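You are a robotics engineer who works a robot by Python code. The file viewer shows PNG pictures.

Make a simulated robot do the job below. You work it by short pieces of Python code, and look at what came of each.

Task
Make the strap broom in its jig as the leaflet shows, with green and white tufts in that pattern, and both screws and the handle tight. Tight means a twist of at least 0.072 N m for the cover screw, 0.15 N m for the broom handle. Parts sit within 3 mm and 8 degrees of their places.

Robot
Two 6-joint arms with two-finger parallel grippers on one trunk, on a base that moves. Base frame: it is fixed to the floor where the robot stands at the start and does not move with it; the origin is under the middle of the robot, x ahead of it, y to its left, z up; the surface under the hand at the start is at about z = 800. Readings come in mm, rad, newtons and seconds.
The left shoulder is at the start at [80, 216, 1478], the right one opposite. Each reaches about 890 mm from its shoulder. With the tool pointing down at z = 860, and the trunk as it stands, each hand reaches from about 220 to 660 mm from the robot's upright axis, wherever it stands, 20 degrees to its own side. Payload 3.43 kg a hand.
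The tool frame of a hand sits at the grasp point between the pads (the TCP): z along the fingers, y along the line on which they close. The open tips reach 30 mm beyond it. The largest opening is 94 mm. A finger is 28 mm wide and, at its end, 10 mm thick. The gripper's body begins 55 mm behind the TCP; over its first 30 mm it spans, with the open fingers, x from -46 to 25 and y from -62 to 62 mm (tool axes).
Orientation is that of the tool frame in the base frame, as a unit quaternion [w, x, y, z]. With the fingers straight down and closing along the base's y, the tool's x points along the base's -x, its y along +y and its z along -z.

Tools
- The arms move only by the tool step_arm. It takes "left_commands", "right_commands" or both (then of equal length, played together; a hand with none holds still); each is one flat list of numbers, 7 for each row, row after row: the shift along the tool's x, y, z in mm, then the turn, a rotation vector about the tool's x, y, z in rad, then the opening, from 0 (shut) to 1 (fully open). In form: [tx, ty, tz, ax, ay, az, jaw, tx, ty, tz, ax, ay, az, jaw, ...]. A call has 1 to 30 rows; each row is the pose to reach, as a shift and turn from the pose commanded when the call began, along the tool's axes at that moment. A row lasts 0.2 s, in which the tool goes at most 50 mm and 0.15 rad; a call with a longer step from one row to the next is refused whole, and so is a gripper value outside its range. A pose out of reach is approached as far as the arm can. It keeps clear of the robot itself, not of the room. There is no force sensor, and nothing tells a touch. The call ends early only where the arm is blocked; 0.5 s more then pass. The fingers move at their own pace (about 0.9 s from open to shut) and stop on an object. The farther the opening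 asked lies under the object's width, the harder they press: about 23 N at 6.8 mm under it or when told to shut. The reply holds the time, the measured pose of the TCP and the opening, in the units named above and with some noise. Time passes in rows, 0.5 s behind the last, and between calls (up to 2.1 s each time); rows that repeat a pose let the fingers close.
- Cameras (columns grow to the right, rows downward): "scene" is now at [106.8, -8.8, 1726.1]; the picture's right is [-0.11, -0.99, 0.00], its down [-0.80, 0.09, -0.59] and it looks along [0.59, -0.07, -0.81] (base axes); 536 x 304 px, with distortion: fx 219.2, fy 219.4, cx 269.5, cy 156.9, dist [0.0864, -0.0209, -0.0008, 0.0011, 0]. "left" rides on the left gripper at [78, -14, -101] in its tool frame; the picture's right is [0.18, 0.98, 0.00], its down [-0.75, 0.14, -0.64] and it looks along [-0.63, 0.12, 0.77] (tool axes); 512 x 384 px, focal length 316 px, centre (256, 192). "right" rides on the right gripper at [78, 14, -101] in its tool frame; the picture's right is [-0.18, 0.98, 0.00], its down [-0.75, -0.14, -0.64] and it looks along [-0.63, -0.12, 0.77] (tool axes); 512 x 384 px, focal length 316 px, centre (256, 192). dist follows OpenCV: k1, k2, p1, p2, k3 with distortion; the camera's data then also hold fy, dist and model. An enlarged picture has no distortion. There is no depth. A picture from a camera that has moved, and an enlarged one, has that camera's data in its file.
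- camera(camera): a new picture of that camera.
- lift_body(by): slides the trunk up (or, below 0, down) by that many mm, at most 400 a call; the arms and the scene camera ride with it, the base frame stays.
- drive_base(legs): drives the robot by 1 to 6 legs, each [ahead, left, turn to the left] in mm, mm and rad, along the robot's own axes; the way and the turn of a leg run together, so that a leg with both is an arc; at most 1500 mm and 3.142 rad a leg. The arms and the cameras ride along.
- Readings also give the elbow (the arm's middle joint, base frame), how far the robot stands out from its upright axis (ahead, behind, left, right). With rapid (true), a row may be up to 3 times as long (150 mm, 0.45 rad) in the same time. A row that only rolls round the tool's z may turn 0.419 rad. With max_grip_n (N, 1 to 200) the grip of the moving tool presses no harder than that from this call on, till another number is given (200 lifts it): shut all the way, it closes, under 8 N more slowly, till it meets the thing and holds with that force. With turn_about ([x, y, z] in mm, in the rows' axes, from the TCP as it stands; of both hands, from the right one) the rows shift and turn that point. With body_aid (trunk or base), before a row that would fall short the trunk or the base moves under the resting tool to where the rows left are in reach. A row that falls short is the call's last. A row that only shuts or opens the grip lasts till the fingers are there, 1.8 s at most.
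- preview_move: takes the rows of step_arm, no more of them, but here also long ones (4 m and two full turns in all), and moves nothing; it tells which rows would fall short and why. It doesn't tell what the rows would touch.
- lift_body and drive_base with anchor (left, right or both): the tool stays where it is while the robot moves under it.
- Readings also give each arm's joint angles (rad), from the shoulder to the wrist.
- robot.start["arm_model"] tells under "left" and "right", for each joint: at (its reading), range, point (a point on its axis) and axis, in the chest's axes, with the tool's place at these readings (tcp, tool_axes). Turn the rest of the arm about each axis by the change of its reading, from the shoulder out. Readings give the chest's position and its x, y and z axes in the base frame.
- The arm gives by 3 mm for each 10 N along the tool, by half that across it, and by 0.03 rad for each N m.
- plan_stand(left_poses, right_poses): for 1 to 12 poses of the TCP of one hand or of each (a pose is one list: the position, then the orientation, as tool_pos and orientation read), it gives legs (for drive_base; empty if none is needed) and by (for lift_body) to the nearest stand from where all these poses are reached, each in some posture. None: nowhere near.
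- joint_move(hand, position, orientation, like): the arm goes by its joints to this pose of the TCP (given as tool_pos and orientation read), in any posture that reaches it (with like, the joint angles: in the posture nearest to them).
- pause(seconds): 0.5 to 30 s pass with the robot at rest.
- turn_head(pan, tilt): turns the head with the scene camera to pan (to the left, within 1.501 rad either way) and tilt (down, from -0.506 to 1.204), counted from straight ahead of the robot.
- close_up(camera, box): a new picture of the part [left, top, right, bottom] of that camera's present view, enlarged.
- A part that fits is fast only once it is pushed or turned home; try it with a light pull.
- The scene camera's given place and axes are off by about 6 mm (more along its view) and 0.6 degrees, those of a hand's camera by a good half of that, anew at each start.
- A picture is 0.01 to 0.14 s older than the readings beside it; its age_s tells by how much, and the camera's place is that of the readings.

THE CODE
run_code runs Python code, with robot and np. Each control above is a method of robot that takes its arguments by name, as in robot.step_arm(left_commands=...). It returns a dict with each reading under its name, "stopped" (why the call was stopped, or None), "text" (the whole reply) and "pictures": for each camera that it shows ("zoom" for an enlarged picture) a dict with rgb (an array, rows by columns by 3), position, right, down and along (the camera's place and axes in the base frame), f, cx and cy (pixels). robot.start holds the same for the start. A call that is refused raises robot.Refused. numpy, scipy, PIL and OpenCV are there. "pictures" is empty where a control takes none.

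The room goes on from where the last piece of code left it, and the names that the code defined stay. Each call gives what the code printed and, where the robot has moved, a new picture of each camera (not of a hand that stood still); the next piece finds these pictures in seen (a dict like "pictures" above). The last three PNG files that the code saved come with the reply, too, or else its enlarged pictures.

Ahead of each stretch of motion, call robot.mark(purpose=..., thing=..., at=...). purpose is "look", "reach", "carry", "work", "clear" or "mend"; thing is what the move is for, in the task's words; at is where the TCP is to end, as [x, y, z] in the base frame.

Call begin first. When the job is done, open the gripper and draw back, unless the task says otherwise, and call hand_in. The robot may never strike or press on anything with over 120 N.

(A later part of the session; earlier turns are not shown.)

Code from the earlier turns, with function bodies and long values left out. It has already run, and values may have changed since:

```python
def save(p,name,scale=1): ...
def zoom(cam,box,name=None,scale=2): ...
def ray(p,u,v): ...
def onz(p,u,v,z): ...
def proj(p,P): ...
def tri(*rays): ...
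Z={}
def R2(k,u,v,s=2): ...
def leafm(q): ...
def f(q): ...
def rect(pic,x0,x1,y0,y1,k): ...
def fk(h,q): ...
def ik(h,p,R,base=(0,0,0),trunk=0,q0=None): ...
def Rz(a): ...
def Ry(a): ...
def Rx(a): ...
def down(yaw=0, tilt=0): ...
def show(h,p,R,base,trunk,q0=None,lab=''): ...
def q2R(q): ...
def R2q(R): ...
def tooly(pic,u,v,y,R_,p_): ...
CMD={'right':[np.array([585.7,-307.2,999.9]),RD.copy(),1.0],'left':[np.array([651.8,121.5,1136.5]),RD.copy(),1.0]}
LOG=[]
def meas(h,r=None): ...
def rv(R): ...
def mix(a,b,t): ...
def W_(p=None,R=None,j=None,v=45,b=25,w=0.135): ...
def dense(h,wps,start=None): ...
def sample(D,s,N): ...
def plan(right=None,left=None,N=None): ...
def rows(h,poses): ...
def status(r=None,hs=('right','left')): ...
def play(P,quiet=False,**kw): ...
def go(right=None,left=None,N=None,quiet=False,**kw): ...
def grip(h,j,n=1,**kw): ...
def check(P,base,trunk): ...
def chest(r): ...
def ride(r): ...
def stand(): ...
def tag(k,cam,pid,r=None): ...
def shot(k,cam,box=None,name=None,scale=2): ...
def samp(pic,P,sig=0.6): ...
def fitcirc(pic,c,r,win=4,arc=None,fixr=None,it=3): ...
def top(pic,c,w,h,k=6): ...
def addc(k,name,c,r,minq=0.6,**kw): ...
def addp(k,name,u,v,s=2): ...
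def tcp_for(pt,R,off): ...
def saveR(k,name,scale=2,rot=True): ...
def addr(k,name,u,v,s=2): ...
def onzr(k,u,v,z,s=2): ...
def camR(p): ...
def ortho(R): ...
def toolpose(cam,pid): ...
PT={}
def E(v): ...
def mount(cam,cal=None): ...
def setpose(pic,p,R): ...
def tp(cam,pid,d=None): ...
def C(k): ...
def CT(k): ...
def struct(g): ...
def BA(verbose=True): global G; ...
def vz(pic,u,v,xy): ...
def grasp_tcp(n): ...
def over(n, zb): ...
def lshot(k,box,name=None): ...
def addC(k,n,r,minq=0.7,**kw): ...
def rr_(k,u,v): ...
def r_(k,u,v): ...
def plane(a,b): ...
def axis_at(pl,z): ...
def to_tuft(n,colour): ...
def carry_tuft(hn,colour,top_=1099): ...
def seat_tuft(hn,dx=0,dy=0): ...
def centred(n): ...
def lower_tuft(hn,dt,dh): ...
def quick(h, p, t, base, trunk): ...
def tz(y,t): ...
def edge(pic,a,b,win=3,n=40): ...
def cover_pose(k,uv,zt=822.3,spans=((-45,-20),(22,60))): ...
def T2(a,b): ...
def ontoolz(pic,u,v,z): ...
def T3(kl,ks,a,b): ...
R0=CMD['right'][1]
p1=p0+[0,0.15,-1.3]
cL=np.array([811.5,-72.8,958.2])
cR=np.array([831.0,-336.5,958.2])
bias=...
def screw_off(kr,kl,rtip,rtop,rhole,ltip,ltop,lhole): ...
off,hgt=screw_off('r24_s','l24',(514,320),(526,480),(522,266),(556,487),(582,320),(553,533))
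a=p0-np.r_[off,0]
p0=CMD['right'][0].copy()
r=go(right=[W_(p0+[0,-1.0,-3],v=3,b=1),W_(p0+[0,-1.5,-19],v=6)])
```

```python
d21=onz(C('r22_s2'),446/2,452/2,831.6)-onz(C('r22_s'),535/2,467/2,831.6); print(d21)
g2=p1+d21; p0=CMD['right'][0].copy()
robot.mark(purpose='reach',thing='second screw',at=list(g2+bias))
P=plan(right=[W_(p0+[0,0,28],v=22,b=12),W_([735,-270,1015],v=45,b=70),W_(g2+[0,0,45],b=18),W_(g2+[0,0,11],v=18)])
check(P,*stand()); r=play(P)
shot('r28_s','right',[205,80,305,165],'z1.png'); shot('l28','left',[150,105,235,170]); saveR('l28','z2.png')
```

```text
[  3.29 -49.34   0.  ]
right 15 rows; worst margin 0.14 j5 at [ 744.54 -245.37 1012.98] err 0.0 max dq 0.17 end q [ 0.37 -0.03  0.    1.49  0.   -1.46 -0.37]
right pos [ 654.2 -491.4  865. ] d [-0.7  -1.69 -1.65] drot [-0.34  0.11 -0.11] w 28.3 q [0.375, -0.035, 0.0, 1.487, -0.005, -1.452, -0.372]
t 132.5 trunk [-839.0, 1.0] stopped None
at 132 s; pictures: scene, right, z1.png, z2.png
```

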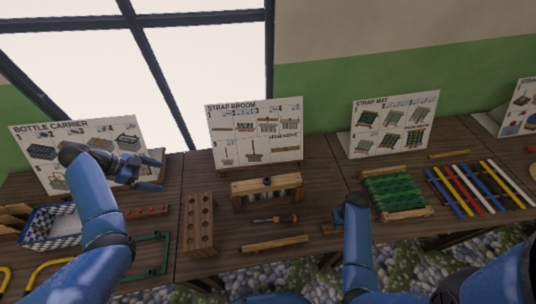

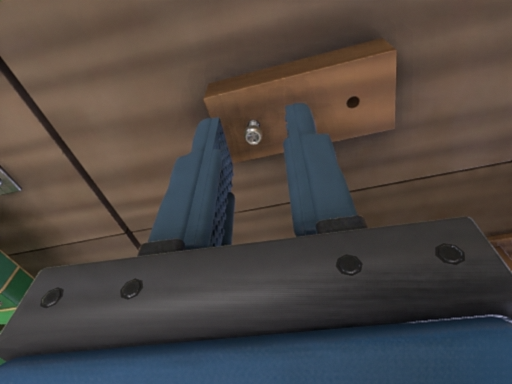

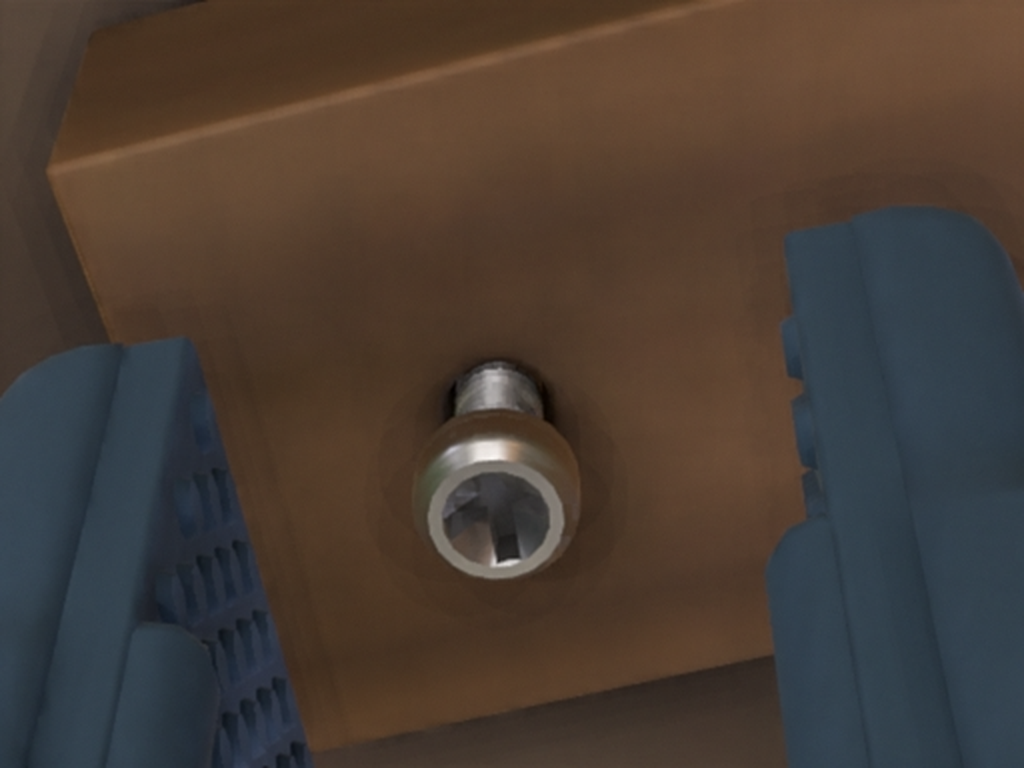

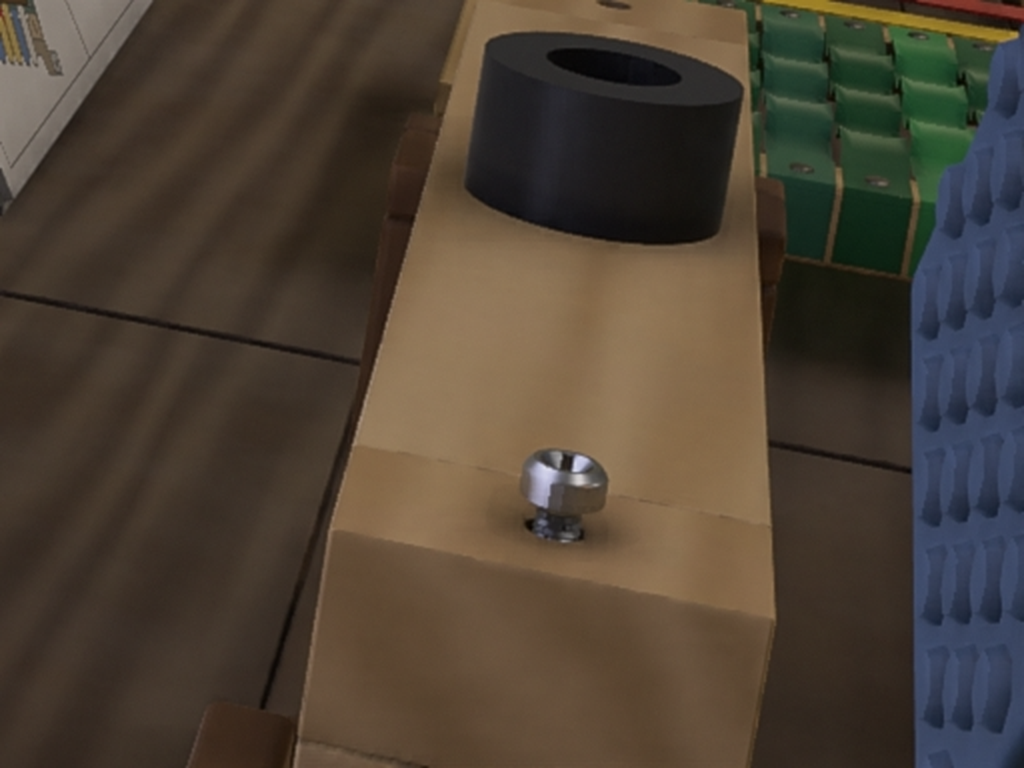

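```python
q=ontoolz(CT('r28_s'),496,519,33.4); print('head in tool',q, 'held one',ontoolz(CT('r24_s'),535,600,22.4))
R0=CMD['right'][1]; g2c=g2+R0@np.array([q[0],q[1]-0.3,0])*[1,1,0]
r=go(right=[W_(g2c+[0,0,6],v=5,b=2),W_(g2c,v=6)],quiet=True)
shot('r29_s','right',[205,80,305,165],'z3.png')
r=grip('right',0.0)
if 6<r['right_width']<10.5:
    robot.mark(purpose='carry',thing='second screw',at=list(cR+[0,0,34]))
    hv=cR+[0,0,61]-bias+[-0.4,0.3,0]
    P=plan(right=[W_(g2c+[0,0,8],v=8,b=3),W_(g2c+[0,0,50],v=20,b=20),W_([755,-400,1022],v=42,b=50),W_(hv+[0,0,11],b=6),W_(hv,v=12)])
    check(P,*stand()); r=play(P)
    shot('r30','right'); shot('r30_s','right',[205,80,305,165],'z1.png'); shot('l30','left',[155,150,205,188]); saveR('l30','z2.png')
```

```text
head in tool [-1.03 -1.94 33.4 ] held one [ 0.37  0.38 22.4 ]
right pos [ 655.9 -492.6  854.1] d [-0.03 -0.66 -1.55] drot [-0.34  0.11 -0.11] w 8.1 q [0.379, -0.021, 0.0, 1.438, -0.005, -1.415, -0.374]
t 134.4 trunk [-839.0, 1.0] stopped None
right 11 rows; worst margin 0.12 j5 at [ 771.18 -386.25 1021.68] err 0.0 max dq 0.12 end q [-0.06  0.39  0.    1.42  0.   -1.81  0.07]
right pos [ 830.7 -335.7 1020.5] d [ 0.6 -0.3 -0.9] drot [-0.23  0.   -0.11] w 8.1 q [-0.065, 0.393, 0.0, 1.408, -0.005, -1.803, 0.066]
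t 137.1 trunk [-839.0, 1.0] stopped None
at 137 s; pictures: scene, right, z3.png, z1.png, z2.png
```

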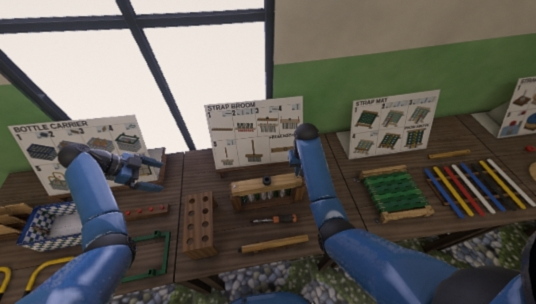

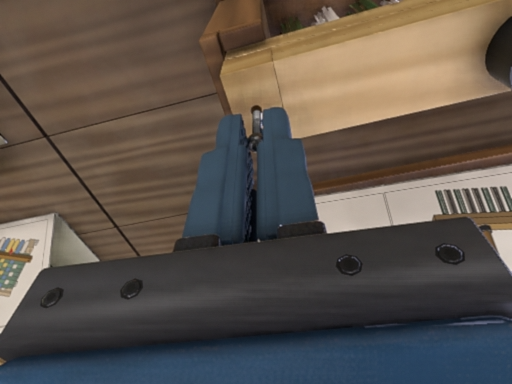

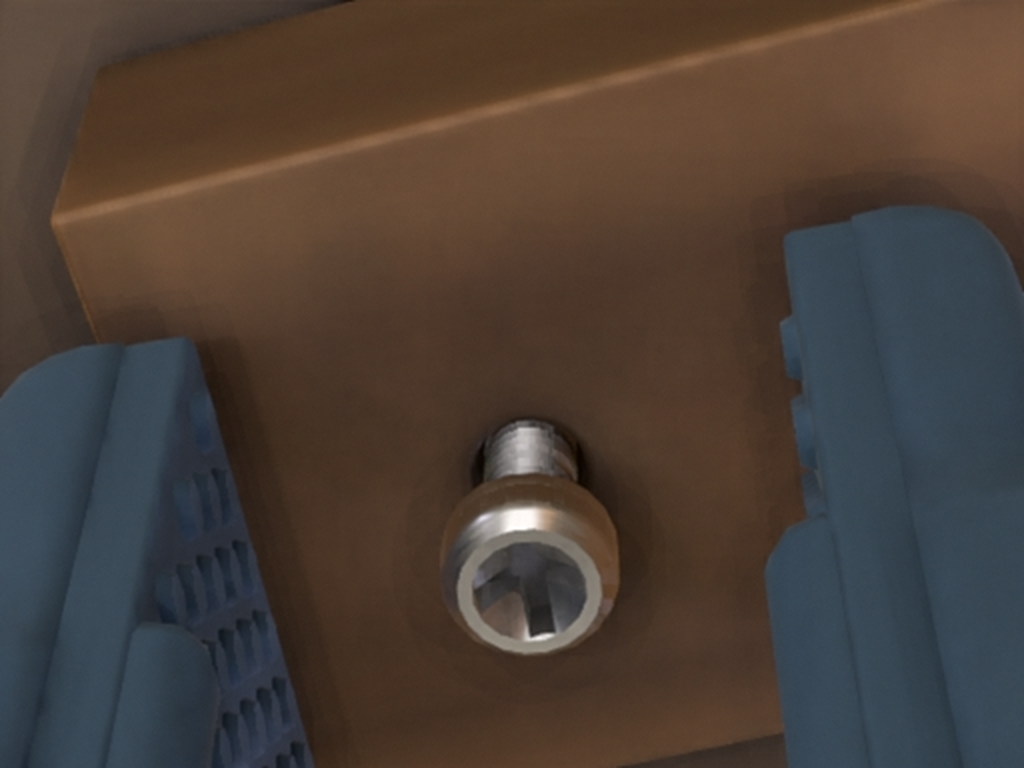

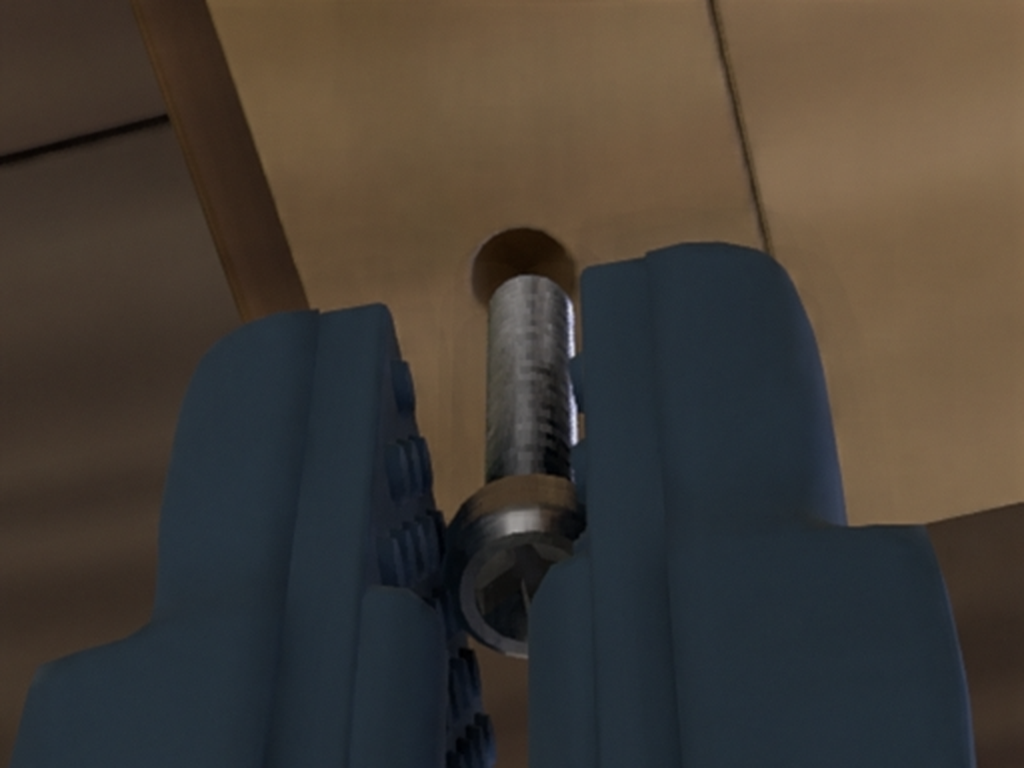

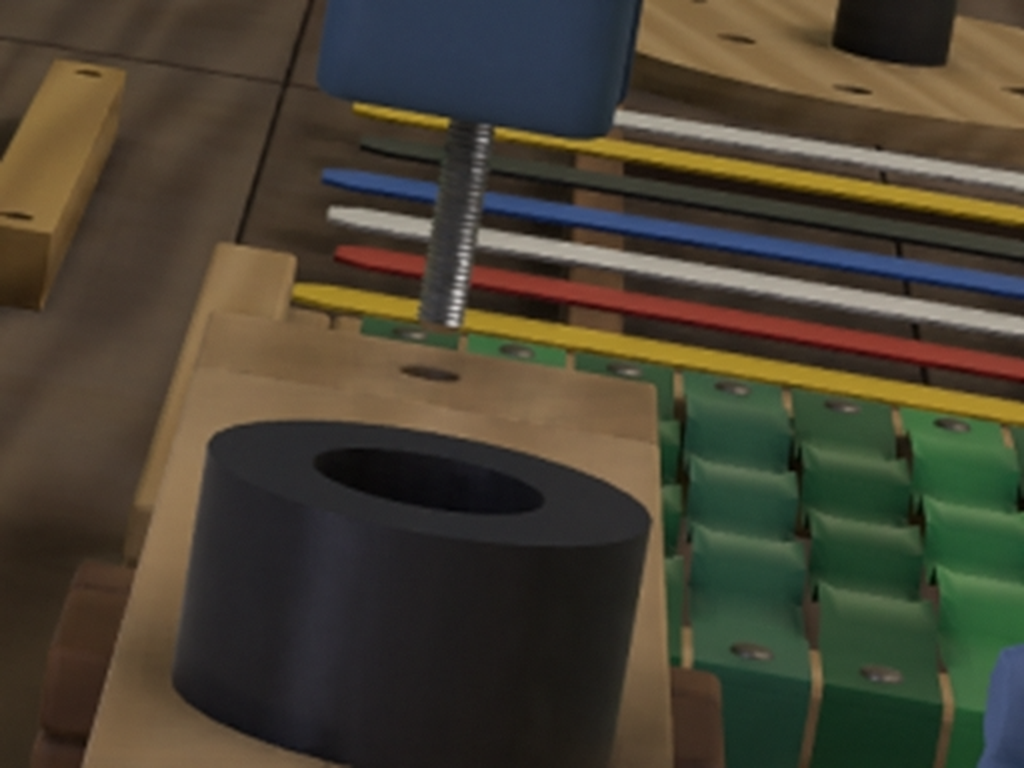

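```python
off,hgt=screw_off('r30_s','l30',(531,312),(532,470),(524,274),(441,322),(472,128),(430,374))
p0=CMD['right'][0].copy(); a=p0-np.r_[off,0]
r=go(right=[W_(a-[0,0,2],v=2.2,b=0.5),W_(a-[0,0,hgt+3.5],v=3.5)])
shot('r31_s','right',[205,80,305,165],'z1.png'); shot('l31','left',[155,150,205,188]); saveR('l31','z2.png')
```

```text
hole [ 831.4  -335.67  958.71] [0.17 0.17] offset [-0.3   0.47] lean over 25 mm [0.14 0.12] tip above 5.624752729399347
right pos [ 830.5 -335.6 1009.9] d [ 0.1   0.27 -2.38] drot [-0.34  0.11 -0.11] w 8.1 q [-0.065, 0.389, 0.0, 1.388, -0.005, -1.778, 0.066]
t 138.0 trunk [-839.0, 1.0] stopped None
at 138 s; pictures: scene, right, z1.png, z2.png
```

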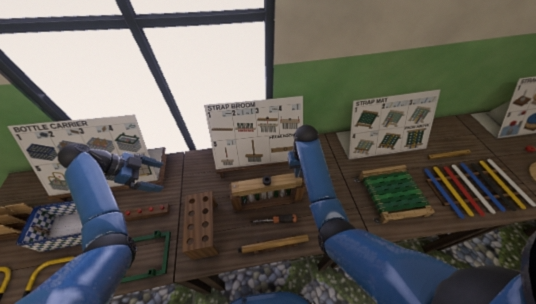

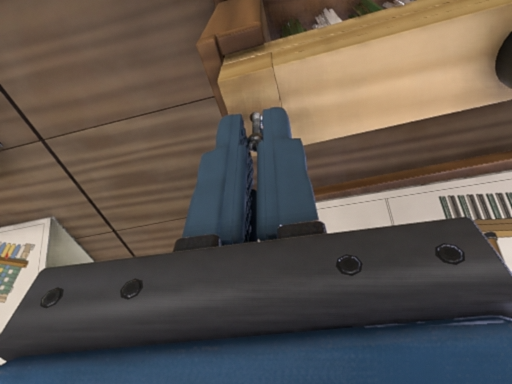

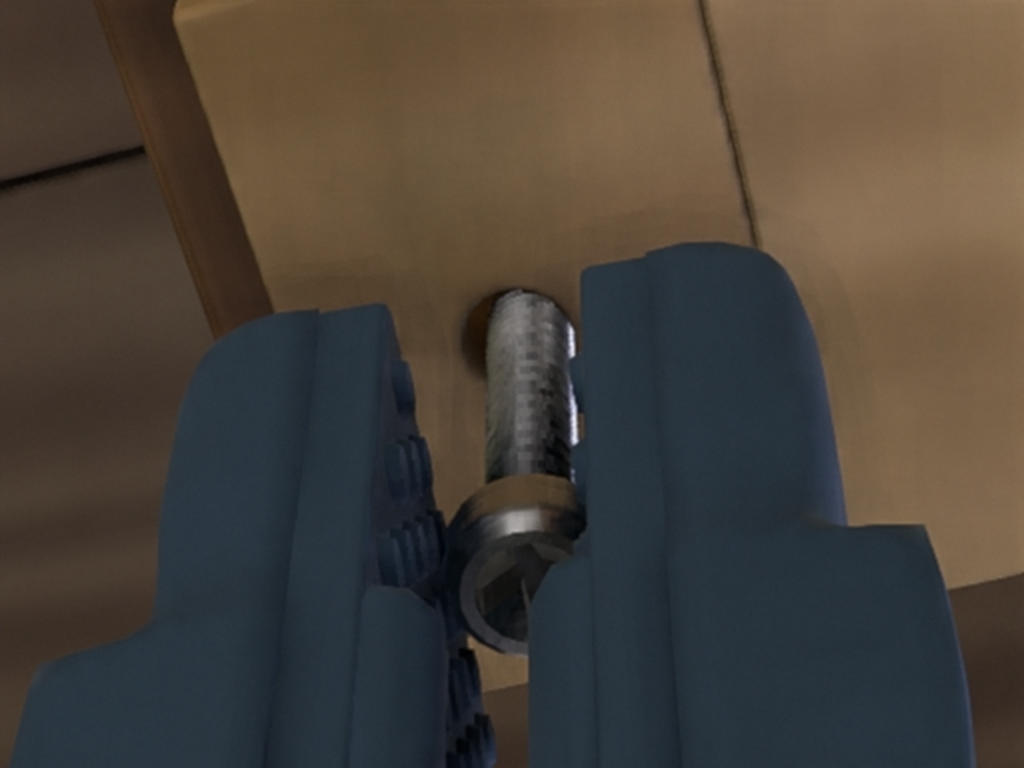

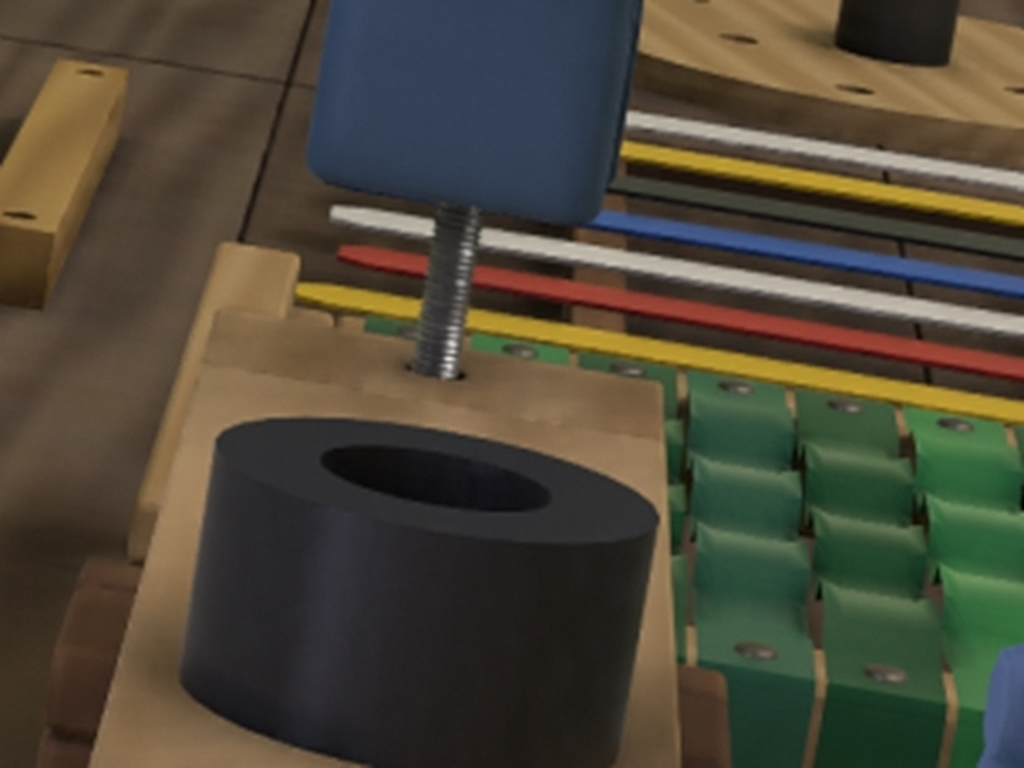

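```python
p0=CMD['right'][0].copy()
r=go(right=[W_(p0+[0,-0.8,-3],v=3,b=1),W_(p0+[0,-1.0,-18.5],v=6)])
robot.mark(purpose='clear',thing='second screw',at=list(CMD['right'][0]+bias))
grip('right',0.3)
shot('r32_s','right',[205,80,305,165],'z3.png')
sd_tip=PT['sdtip'].copy(); sd_col=np.array([713.3,-220.9,815.0]); sd_butt=np.array([709.0,-323.4,818.5])
sd=(sd_tip-sd_butt); sd/=np.linalg.norm(sd); print(sd)
RL=down(-np.degrees(np.arctan2(sd[1],-sd[0])),4); print(RL)
gL=sd_col-11*sd-19*RL[:,2]; print(gL)
p0=CMD['right'][0].copy(); biasL=np.array([0.5,-0.5,-1.8])
P=plan(right=[W_(p0+[0,0,35],v=20,b=15),W_([905,-385,1125],down(60,0),0.8,v=20)],
       left=[W_([735,20,1050],down(-88,25),0.8,b=80),W_([713,-205,990],RL,0.66,b=35),W_(gL-biasL+[0,0,55],v=30)])
check(P,*stand()); print(robot.preview_move(right_commands=rows('right',P['right']),left_commands=rows('left',P['left']))['text'])
```

```text
right pos [ 831.6 -337.9  990.4] d [ 1.2  -1.03 -3.38] drot [-0.34  0.    0.  ] w 8.1 q [-0.061, 0.386, 0.0, 1.333, -0.007, -1.721, 0.065]
t 139.3 trunk [-839.0, 1.0] stopped None
right pos [ 831.5 -337.8  990.6] d [ 1.1  -0.93 -3.18] drot [-0.23  0.11  0.  ] w 28.2 q [-0.061, 0.386, 0.0, 1.333, -0.005, -1.723, 0.065]
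t 140.1 trunk [-839.0, 1.0] stopped None
[ 0.05  1.   -0.07]
[[ 0.05  1.   -0.  ]
 [ 1.   -0.05 -0.07]
 [-0.07  0.   -1.  ]]
[ 712.8  -230.54  834.71]
right 14 rows; worst margin 0.06 j5 at [ 905. -385. 1125.] err 0.0 max dq 0.11 end q [ 0.03  0.67  0.    1.28  0.   -1.95 -1.08]
left 14 rows; worst margin 0.04 j5 at [ 775.72  100.6  1061.26] err 0.0 max dq 0.16 end q [-0.65  0.34  0.    1.08  0.06 -1.39 -0.99]
every row is in reach
at 140 s; pictures: scene, right, z3.png
```

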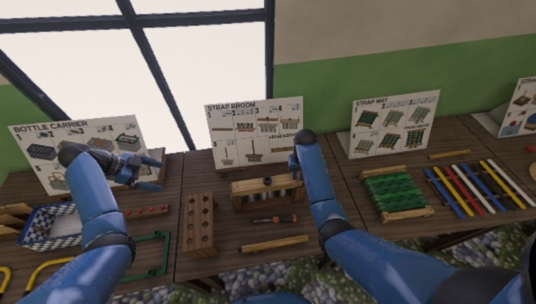

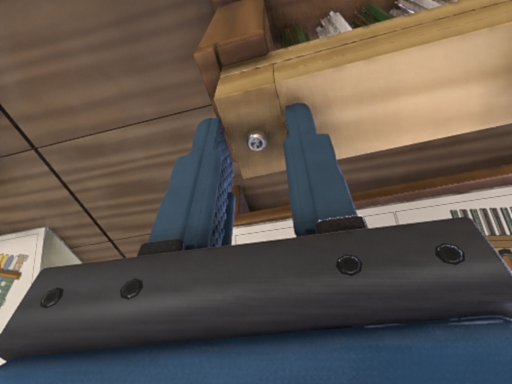

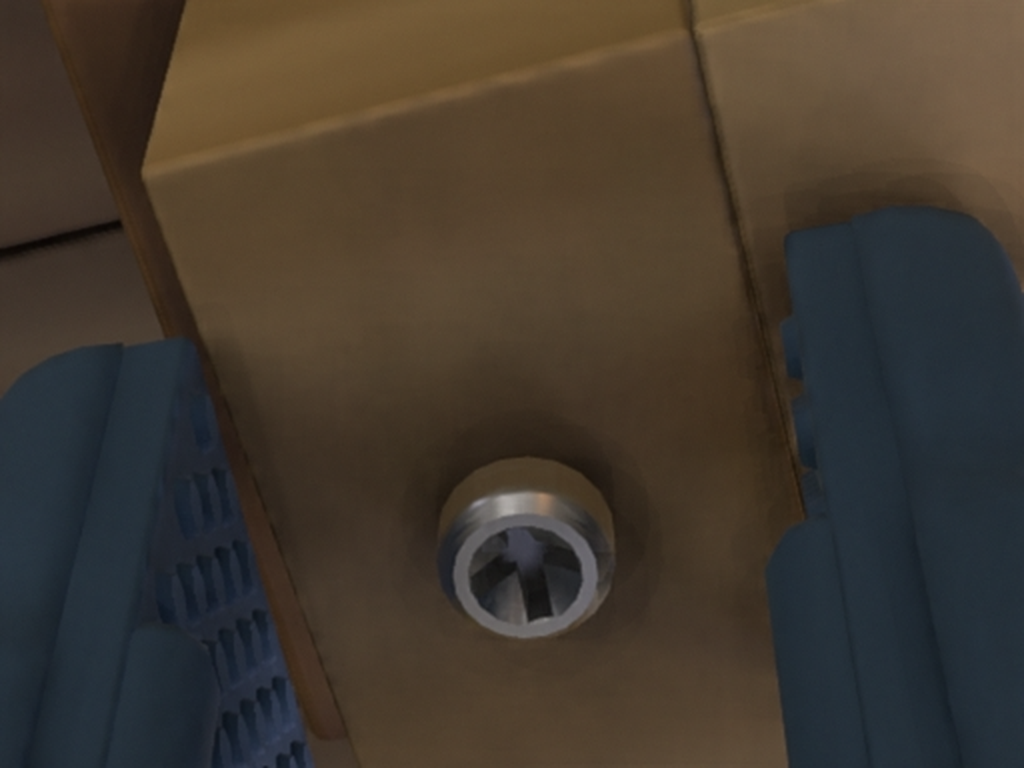

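```python
P=plan(right=[W_(p0+[0,0,35],v=20,b=15),W_([905,-385,1125],down(90,0),0.8,v=30,w=0.145)],
       left=[W_([735,20,1050],down(-88,25),0.8,b=80),W_([713,-205,990],RL,0.66,b=35),W_(gL-biasL+[0,0,50],v=30)])
check(P,*stand())
robot.mark(purpose='reach',thing='screwdriver',at=list(gL+[0,0,50]))
r=play(P)
shot('l33','left'); shot('l33_c','left',[130,0,390,230],'z1.png'); shot('s33','scene',[222,155,322,240],'z2.png')
```

```text
right 14 rows; worst margin 0.06 j5 at [ 905. -385. 1125.] err 0.0 max dq 0.15 end q [ 0.03  0.67  0.    1.28  0.   -1.95 -1.6 ]
left 14 rows; worst margin 0.04 j5 at [ 775.11   99.39 1061.09] err 0.0 max dq 0.17 end q [-0.65  0.35  0.    1.06  0.06 -1.37 -0.99]
right pos [ 906.3 -385.6 1122.9] d [ 1.3 -0.6 -2.1] drot [-0.32  0.    0.08] w 75.2 q [0.031, 0.67, 0.0, 1.274, -0.005, -1.943, -1.602]
left pos [ 711.5 -232.2  885.7] d [-0.8  -2.16 -0.81] drot [-0.21  0.06 -0.03] w 62.1 q [-0.649, 0.349, 0.0, 1.058, 0.061, -1.365, -0.991]
t 144.4 trunk [-839.0, 1.0] stopped None
at 144 s; pictures: scene, right, left, z1.png, z2.png
```

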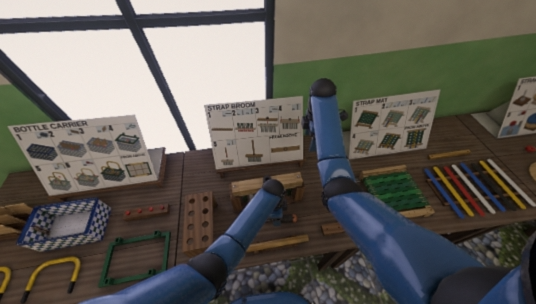

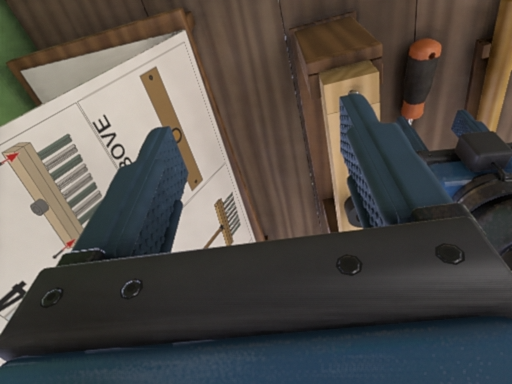

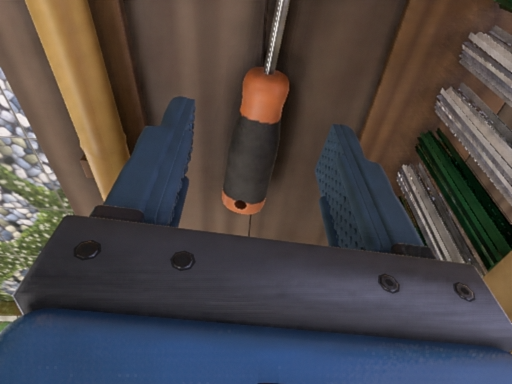

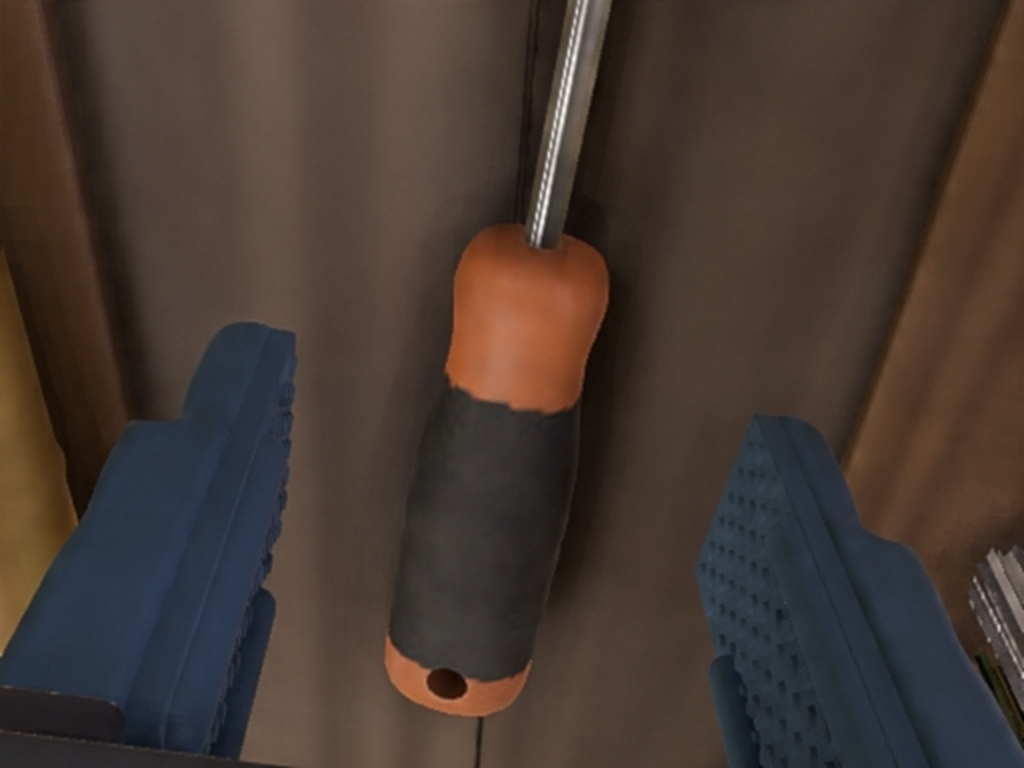

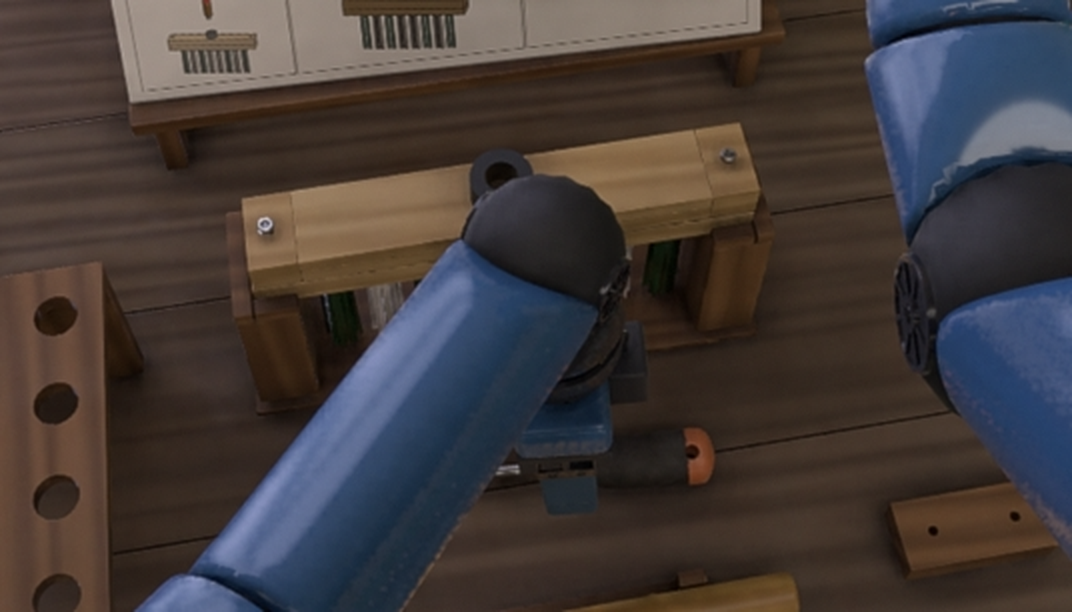

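```python
pl_=C('l33_c'); pt,Rt=tp('left',Z['l33']['pid']); bL=pt-CMD['left'][0]; print('bias',bL)
for n,(u,v),z_ in (('shaft',(589,0),811),('junction',(542,240),813.5),('bulge',(531,295),814),('waist',(514,380),815),('mid',(487,510),816.5),('butt',(458,655),818)):
    P_=onz(pl_,u/2,v/2,z_); print(n,P_,Rt.T@(P_-pt))
for n,a,b,z_ in (('bulge',(454,283),(609,300),814),('waist',(447,365),(583,380),815),('mid',(407,500),(570,520),816.5),('butt',(386,648),(532,662),818)):
    print(n,np.linalg.norm(onz(pl_,a[0]/2,a[1]/2,z_)-onz(pl_,b[0]/2,b[1]/2,z_)))
print(tri(r_('l33_c',542,240),r_('r_sd',600,364),r_('s_sd',437,180)))
```

```text
bias [-0.63 -2.5  -0.04]
shaft [ 716.68 -185.31  811.  ] [52.94  2.41 71.7 ]
junction [ 715.5 -219.7  813.5] [18.45  3.08 71.79]
bulge [ 715.15 -229.13  814.  ] [ 9.01  3.24 71.99]
waist [ 714.55 -245.    815.  ] [-6.9   3.5  72.19]
mid [ 713.33 -273.33  816.5 ] [-35.29   3.8   72.82]
butt [ 711.92 -312.75  818.  ] [-74.73   4.53  74.28]
bulge 26.468413701228382
waist 24.465001180339236
mid 32.40433680146468
butt 32.51494700175802
(array([ 715.26, -220.45,  811.97]), array([0.38, 0.6 , 0.89]))
at 144 s; pictures: none, as the robot has not moved
```

```python
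J=np.array([715.4,-220.2,812.6]); RL2=Rz(-0.6)@RL
gL=J-RL2@np.array([10,0,20.5]); print(gL); biasL=np.array([-0.6,-2.3,-0.5])
robot.mark(purpose='reach',thing='screwdriver',at=list(gL))
P=plan(left=[W_(gL-biasL+[0,0,28],RL2,0.6,v=16,b=8),W_(gL-biasL,v=10)]); check(P,*stand()); r=play(P)
shot('l34_c','left',[130,20,390,240],'z1.png')
pl_=C('l34_c'); print(proj(pl_,J)*2)
```

```text
[ 714.87 -228.73  833.75]
left 6 rows; worst margin 0.66 j5 at [ 713.19 -229.03  879.73] err 0.0 max dq 0.07 end q [-0.64  0.44  0.    0.74  0.06 -1.14 -1.03]
left pos [ 714.9 -228.7  834.7] d [-0.57 -2.27  0.45] drot [-0.05  0.2   0.07] w 56.8 q [-0.637, 0.438, 0.0, 0.738, 0.068, -1.14, -1.026]
t 145.9 trunk [-839.0, 1.0] stopped None
[520.25 383.51]
at 146 s; pictures: scene, left, z1.png
```

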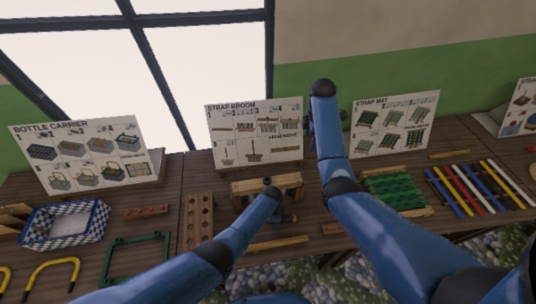

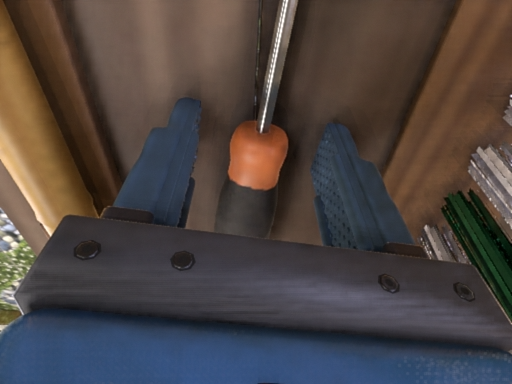

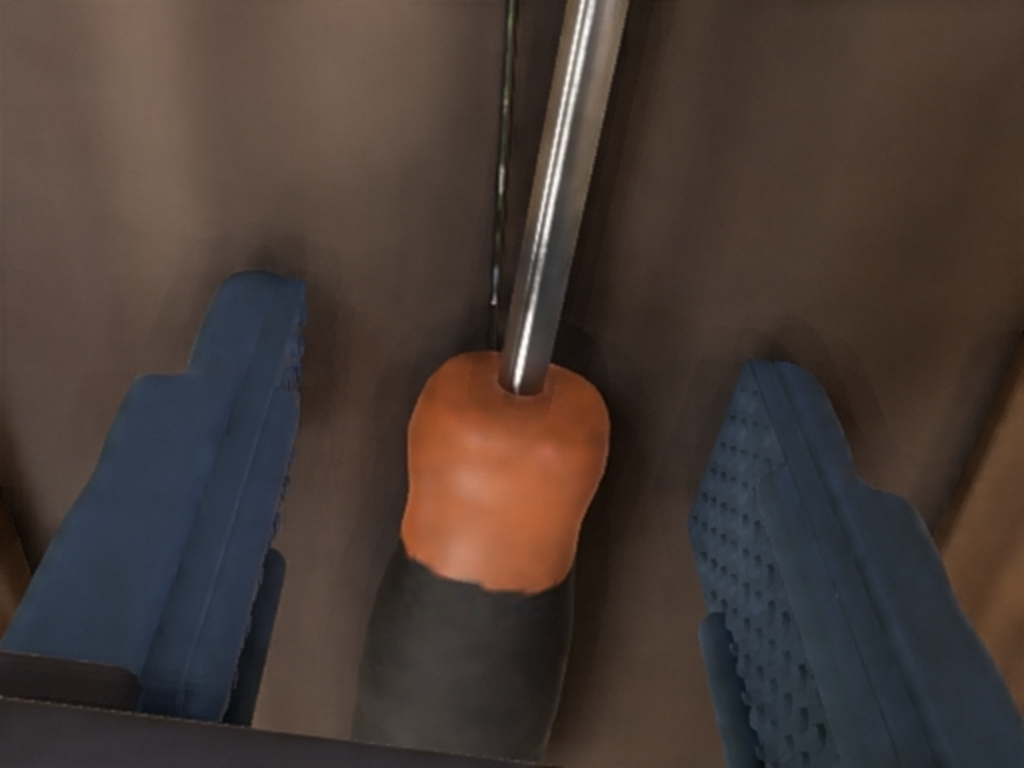

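```python
SD_HOME=(CMD['left'][0]+biasL,CMD['left'][1].copy())
r=grip('left',0.0)
shot('l35_c','left',[130,20,390,240],'z1.png')
if 22<r['left_width']<29:
    p0=CMD['left'][0].copy()
    robot.mark(purpose='carry',thing='screwdriver',at=[730,-190,1060])
    P=plan(left=[W_(p0+[0,0,20],v=14,b=6),W_(p0+[0,0,110],down(-92,12),v=35,b=50),W_([730,-190,1060],down(-78,45),v=35,w=0.11)]); check(P,*stand()); r=play(P)
    shot('l36_c','left',[130,20,390,240],'z2.png')
    b0,_=stand(); leg=np.array([122-b0[0],-42-b0[1]]); print(leg,b0)
    robot.mark(purpose='carry',thing='screwdriver',at=[730+leg[0],-190+leg[1],1060])
    r=robot.drive_base(legs=[[float(leg[0]),float(leg[1]),0]]); ride(r)
    shot('s37','scene',[200,110,380,215],'z3.png'); shot('l37_c','left',[130,20,390,240])
```

```text
left pos [ 715.3 -228.9  834.9] d [-0.17 -2.47  0.65] drot [-0.04  0.37  0.07] w 26.4 q [-0.637, 0.442, 0.0, 0.731, 0.068, -1.14, -1.028]
t 146.9 trunk [-839.0, 1.0] stopped None
left 11 rows; worst margin 0.50 j5 at [ 719.43 -216.51  974.81] err 0.0 max dq 0.20 end q [-0.3   0.07  0.    1.8   0.67 -1.44 -1.  ]
left pos [ 728.9 -191.5 1059.5] d [-1.1 -1.5 -0.5] drot [-0.    0.06  0.02] w 26.3 q [-0.307, 0.07, 0.0, 1.794, 0.672, -1.443, -1.0]
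t 149.5 trunk [-839.0, 1.0] stopped None
[-139.1  110. ] (np.float64(261.1), np.float64(-152.0), np.float64(0.003199989077400442))
chest [ 119.   -42.9 1507.7] yaw 0.2062639151900622 robot [122.6, -44.1, 0.003] out [695.0, 379.0, 337.0, 337.0]
right pos [ 763.8 -274.2 1124.3] d [ 1.51  1.44 -1.4 ] drot [-0.41 -0.08  0.14] w 75.2 q [0.031, 0.67, 0.0, 1.274, -0.005, -1.943, -1.602]
left pos [ 588.5  -80.6 1059.9] d [ 1.28  0.11 -0.8 ] drot [ 0.03  0.03 -0.09] w 26.3 q [-0.307, 0.07, 0.0, 1.794, 0.67, -1.443, -1.0]
t 151.8 trunk [-839.0, 1.0] stopped None
at 152 s; pictures: scene, right, left, z1.png, z2.png, z3.png
```

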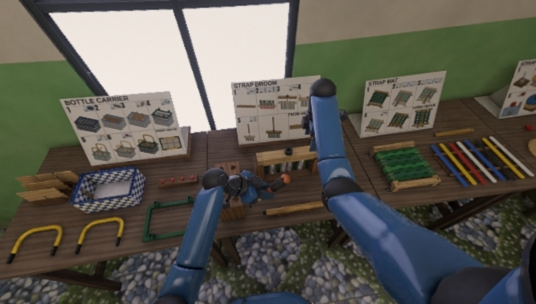

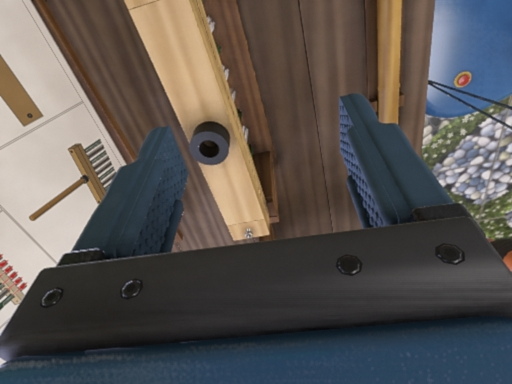

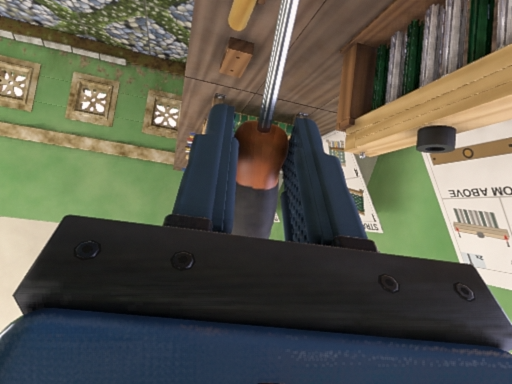

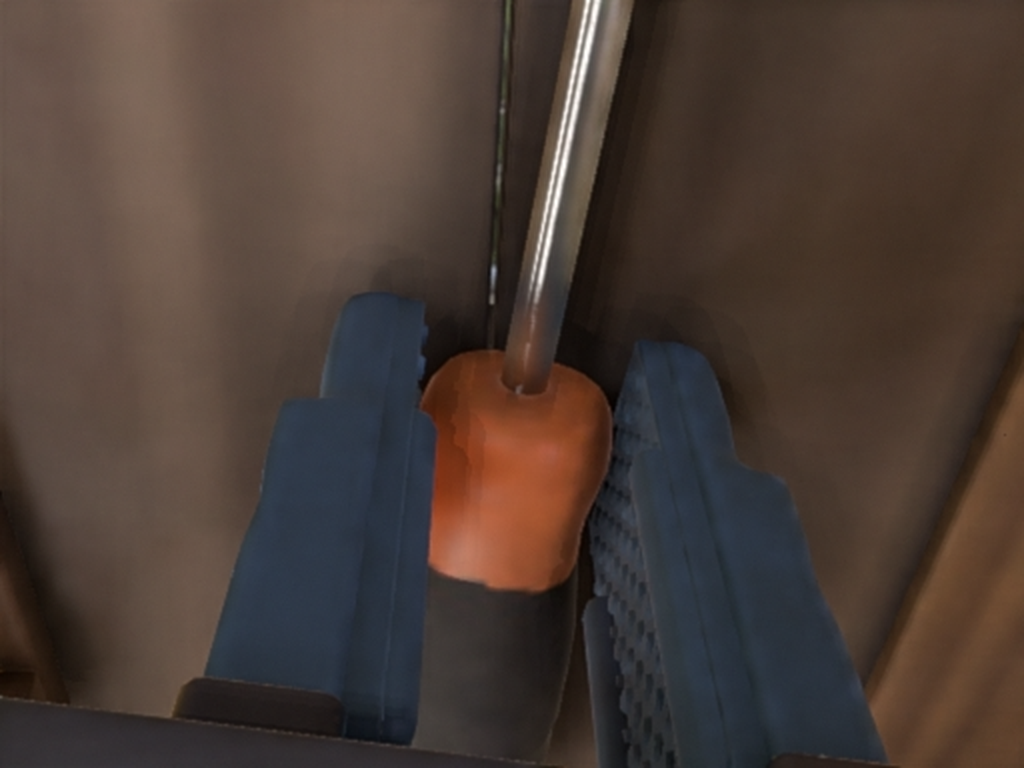

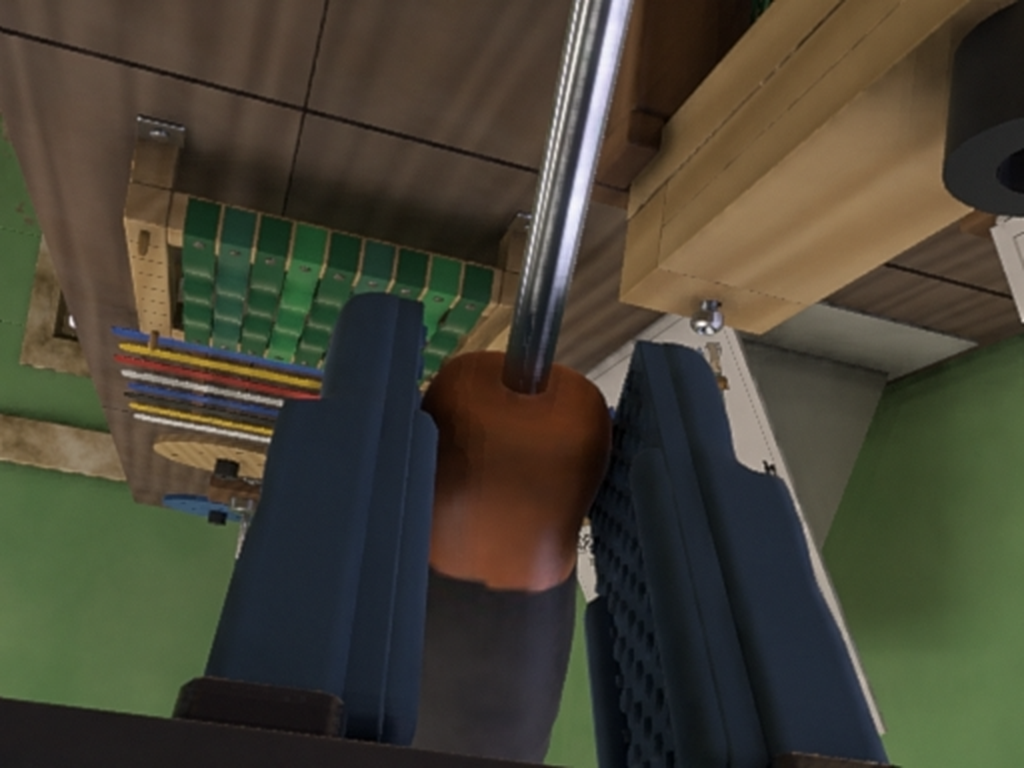

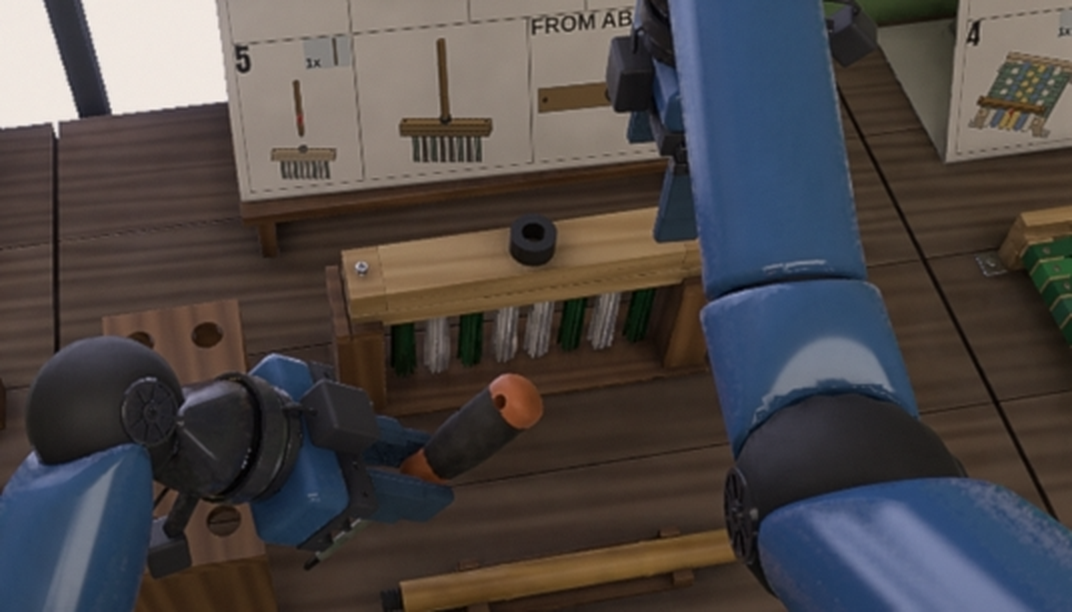

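```python
pt,Rt=tp('left',len(LOG)); pc=C('s37')
for n,q in (('tip',(112,0.5,21)),('butt',(-85,0,21))): print(n,proj(pc,pt+Rt@np.array(q))*2)
biasL=np.array([0.8,0,-1.0]); bias=np.array([1.2,1.0,-1.6])
H=np.array([811.,-73]); RLH=down(-45,90); RRH=down(90,0)
tL=np.r_[H,985]-RLH@np.array([112,0.4,21]); print(tL)
P=plan(left=[W_([700,-55,1095],down(-60,74),v=35,b=60),W_(tL-biasL,RLH,v=30)],right=[W_(np.array([H[0],H[1]-85,1151])-bias,RRH,0.8)])
check(P,*stand()); print(robot.preview_move(right_commands=rows('right',P['right']),left_commands=rows('left',P['left']))['text'])
robot.mark(purpose='carry',thing='screwdriver',at=list(tL))
r=play(P)
shot('r38','right'); shot('l38','left'); shot('s38','scene',[225,95,325,185],'z1.png')
```

```text
tip [302.94 563.95]
butt [519.08 398.39]
[ 795.87  -58.43 1097.  ]
right 9 rows; worst margin 0.06 j5 at [ 765.26 -268.35 1127.38] err 0.0 max dq 0.05 end q [-0.16  0.88  0.    0.97  0.   -1.85 -1.41]
left 9 rows; worst margin 0.61 j5 at [ 599.12  -78.   1064.32] err 0.0 max dq 0.22 end q [-0.19  0.32  0.    1.12  1.76 -0.61 -1.8 ]
every row is in reach
right pos [ 814.  -159.4 1148.8] d [ 4.2 -0.4 -3.8] drot [-0.16  0.    0.16] w 75.2 q [-0.161, 0.88, 0.0, 0.962, -0.005, -1.84, -1.41]
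left pos [ 797.4  -60.2 1096. ] d [ 2.33 -1.77 -2.  ] drot [ 0.24  0.16 -0.26] w 26.3 q [-0.194, 0.325, 0.0, 1.114, 1.752, -0.611, -1.796]
t 154.1 trunk [-839.0, 1.0] stopped None
at 154 s; pictures: scene, right, left, z1.png
```

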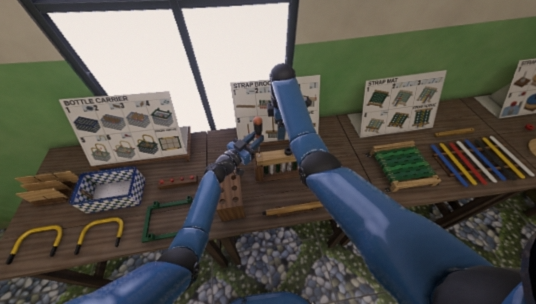

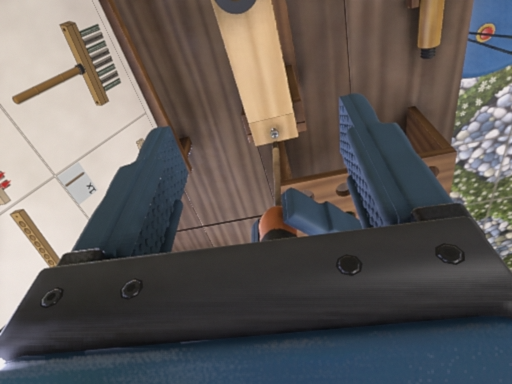

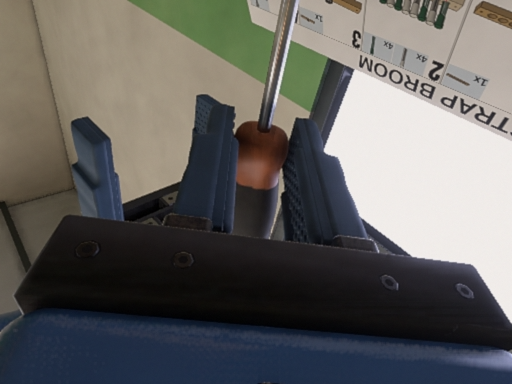

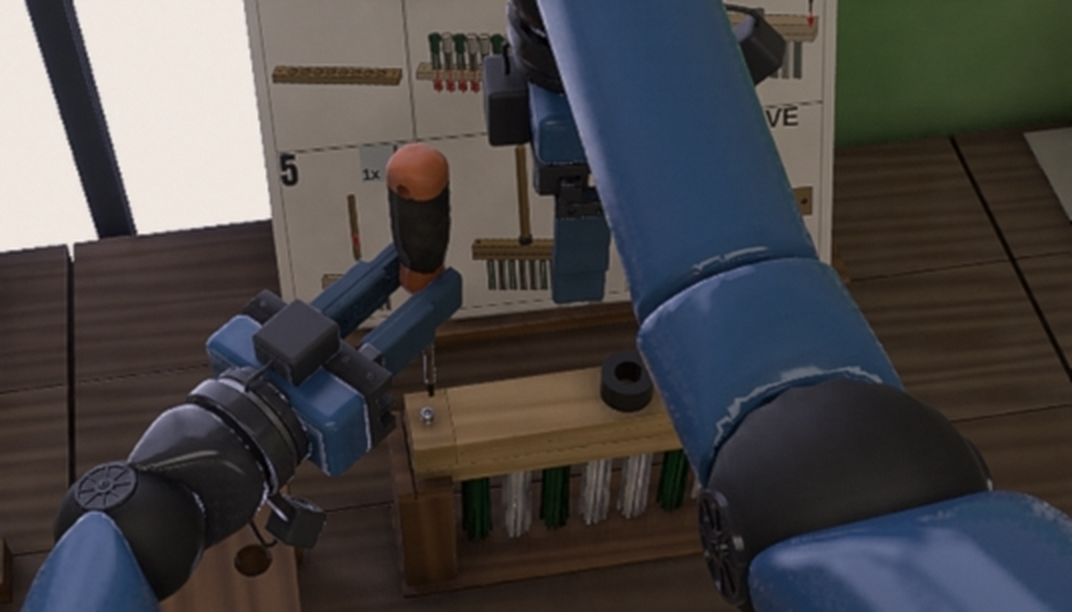

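```python
shot('r38_t','right',[215,120,345,245],'z1.png'); shot('s38_t','scene',[243,112,277,172],'z2.png'); shot('r38_tip','right',[255,120,300,165],'z3.png')
```

```text
at 154 s; pictures: z1.png, z2.png, z3.png
```

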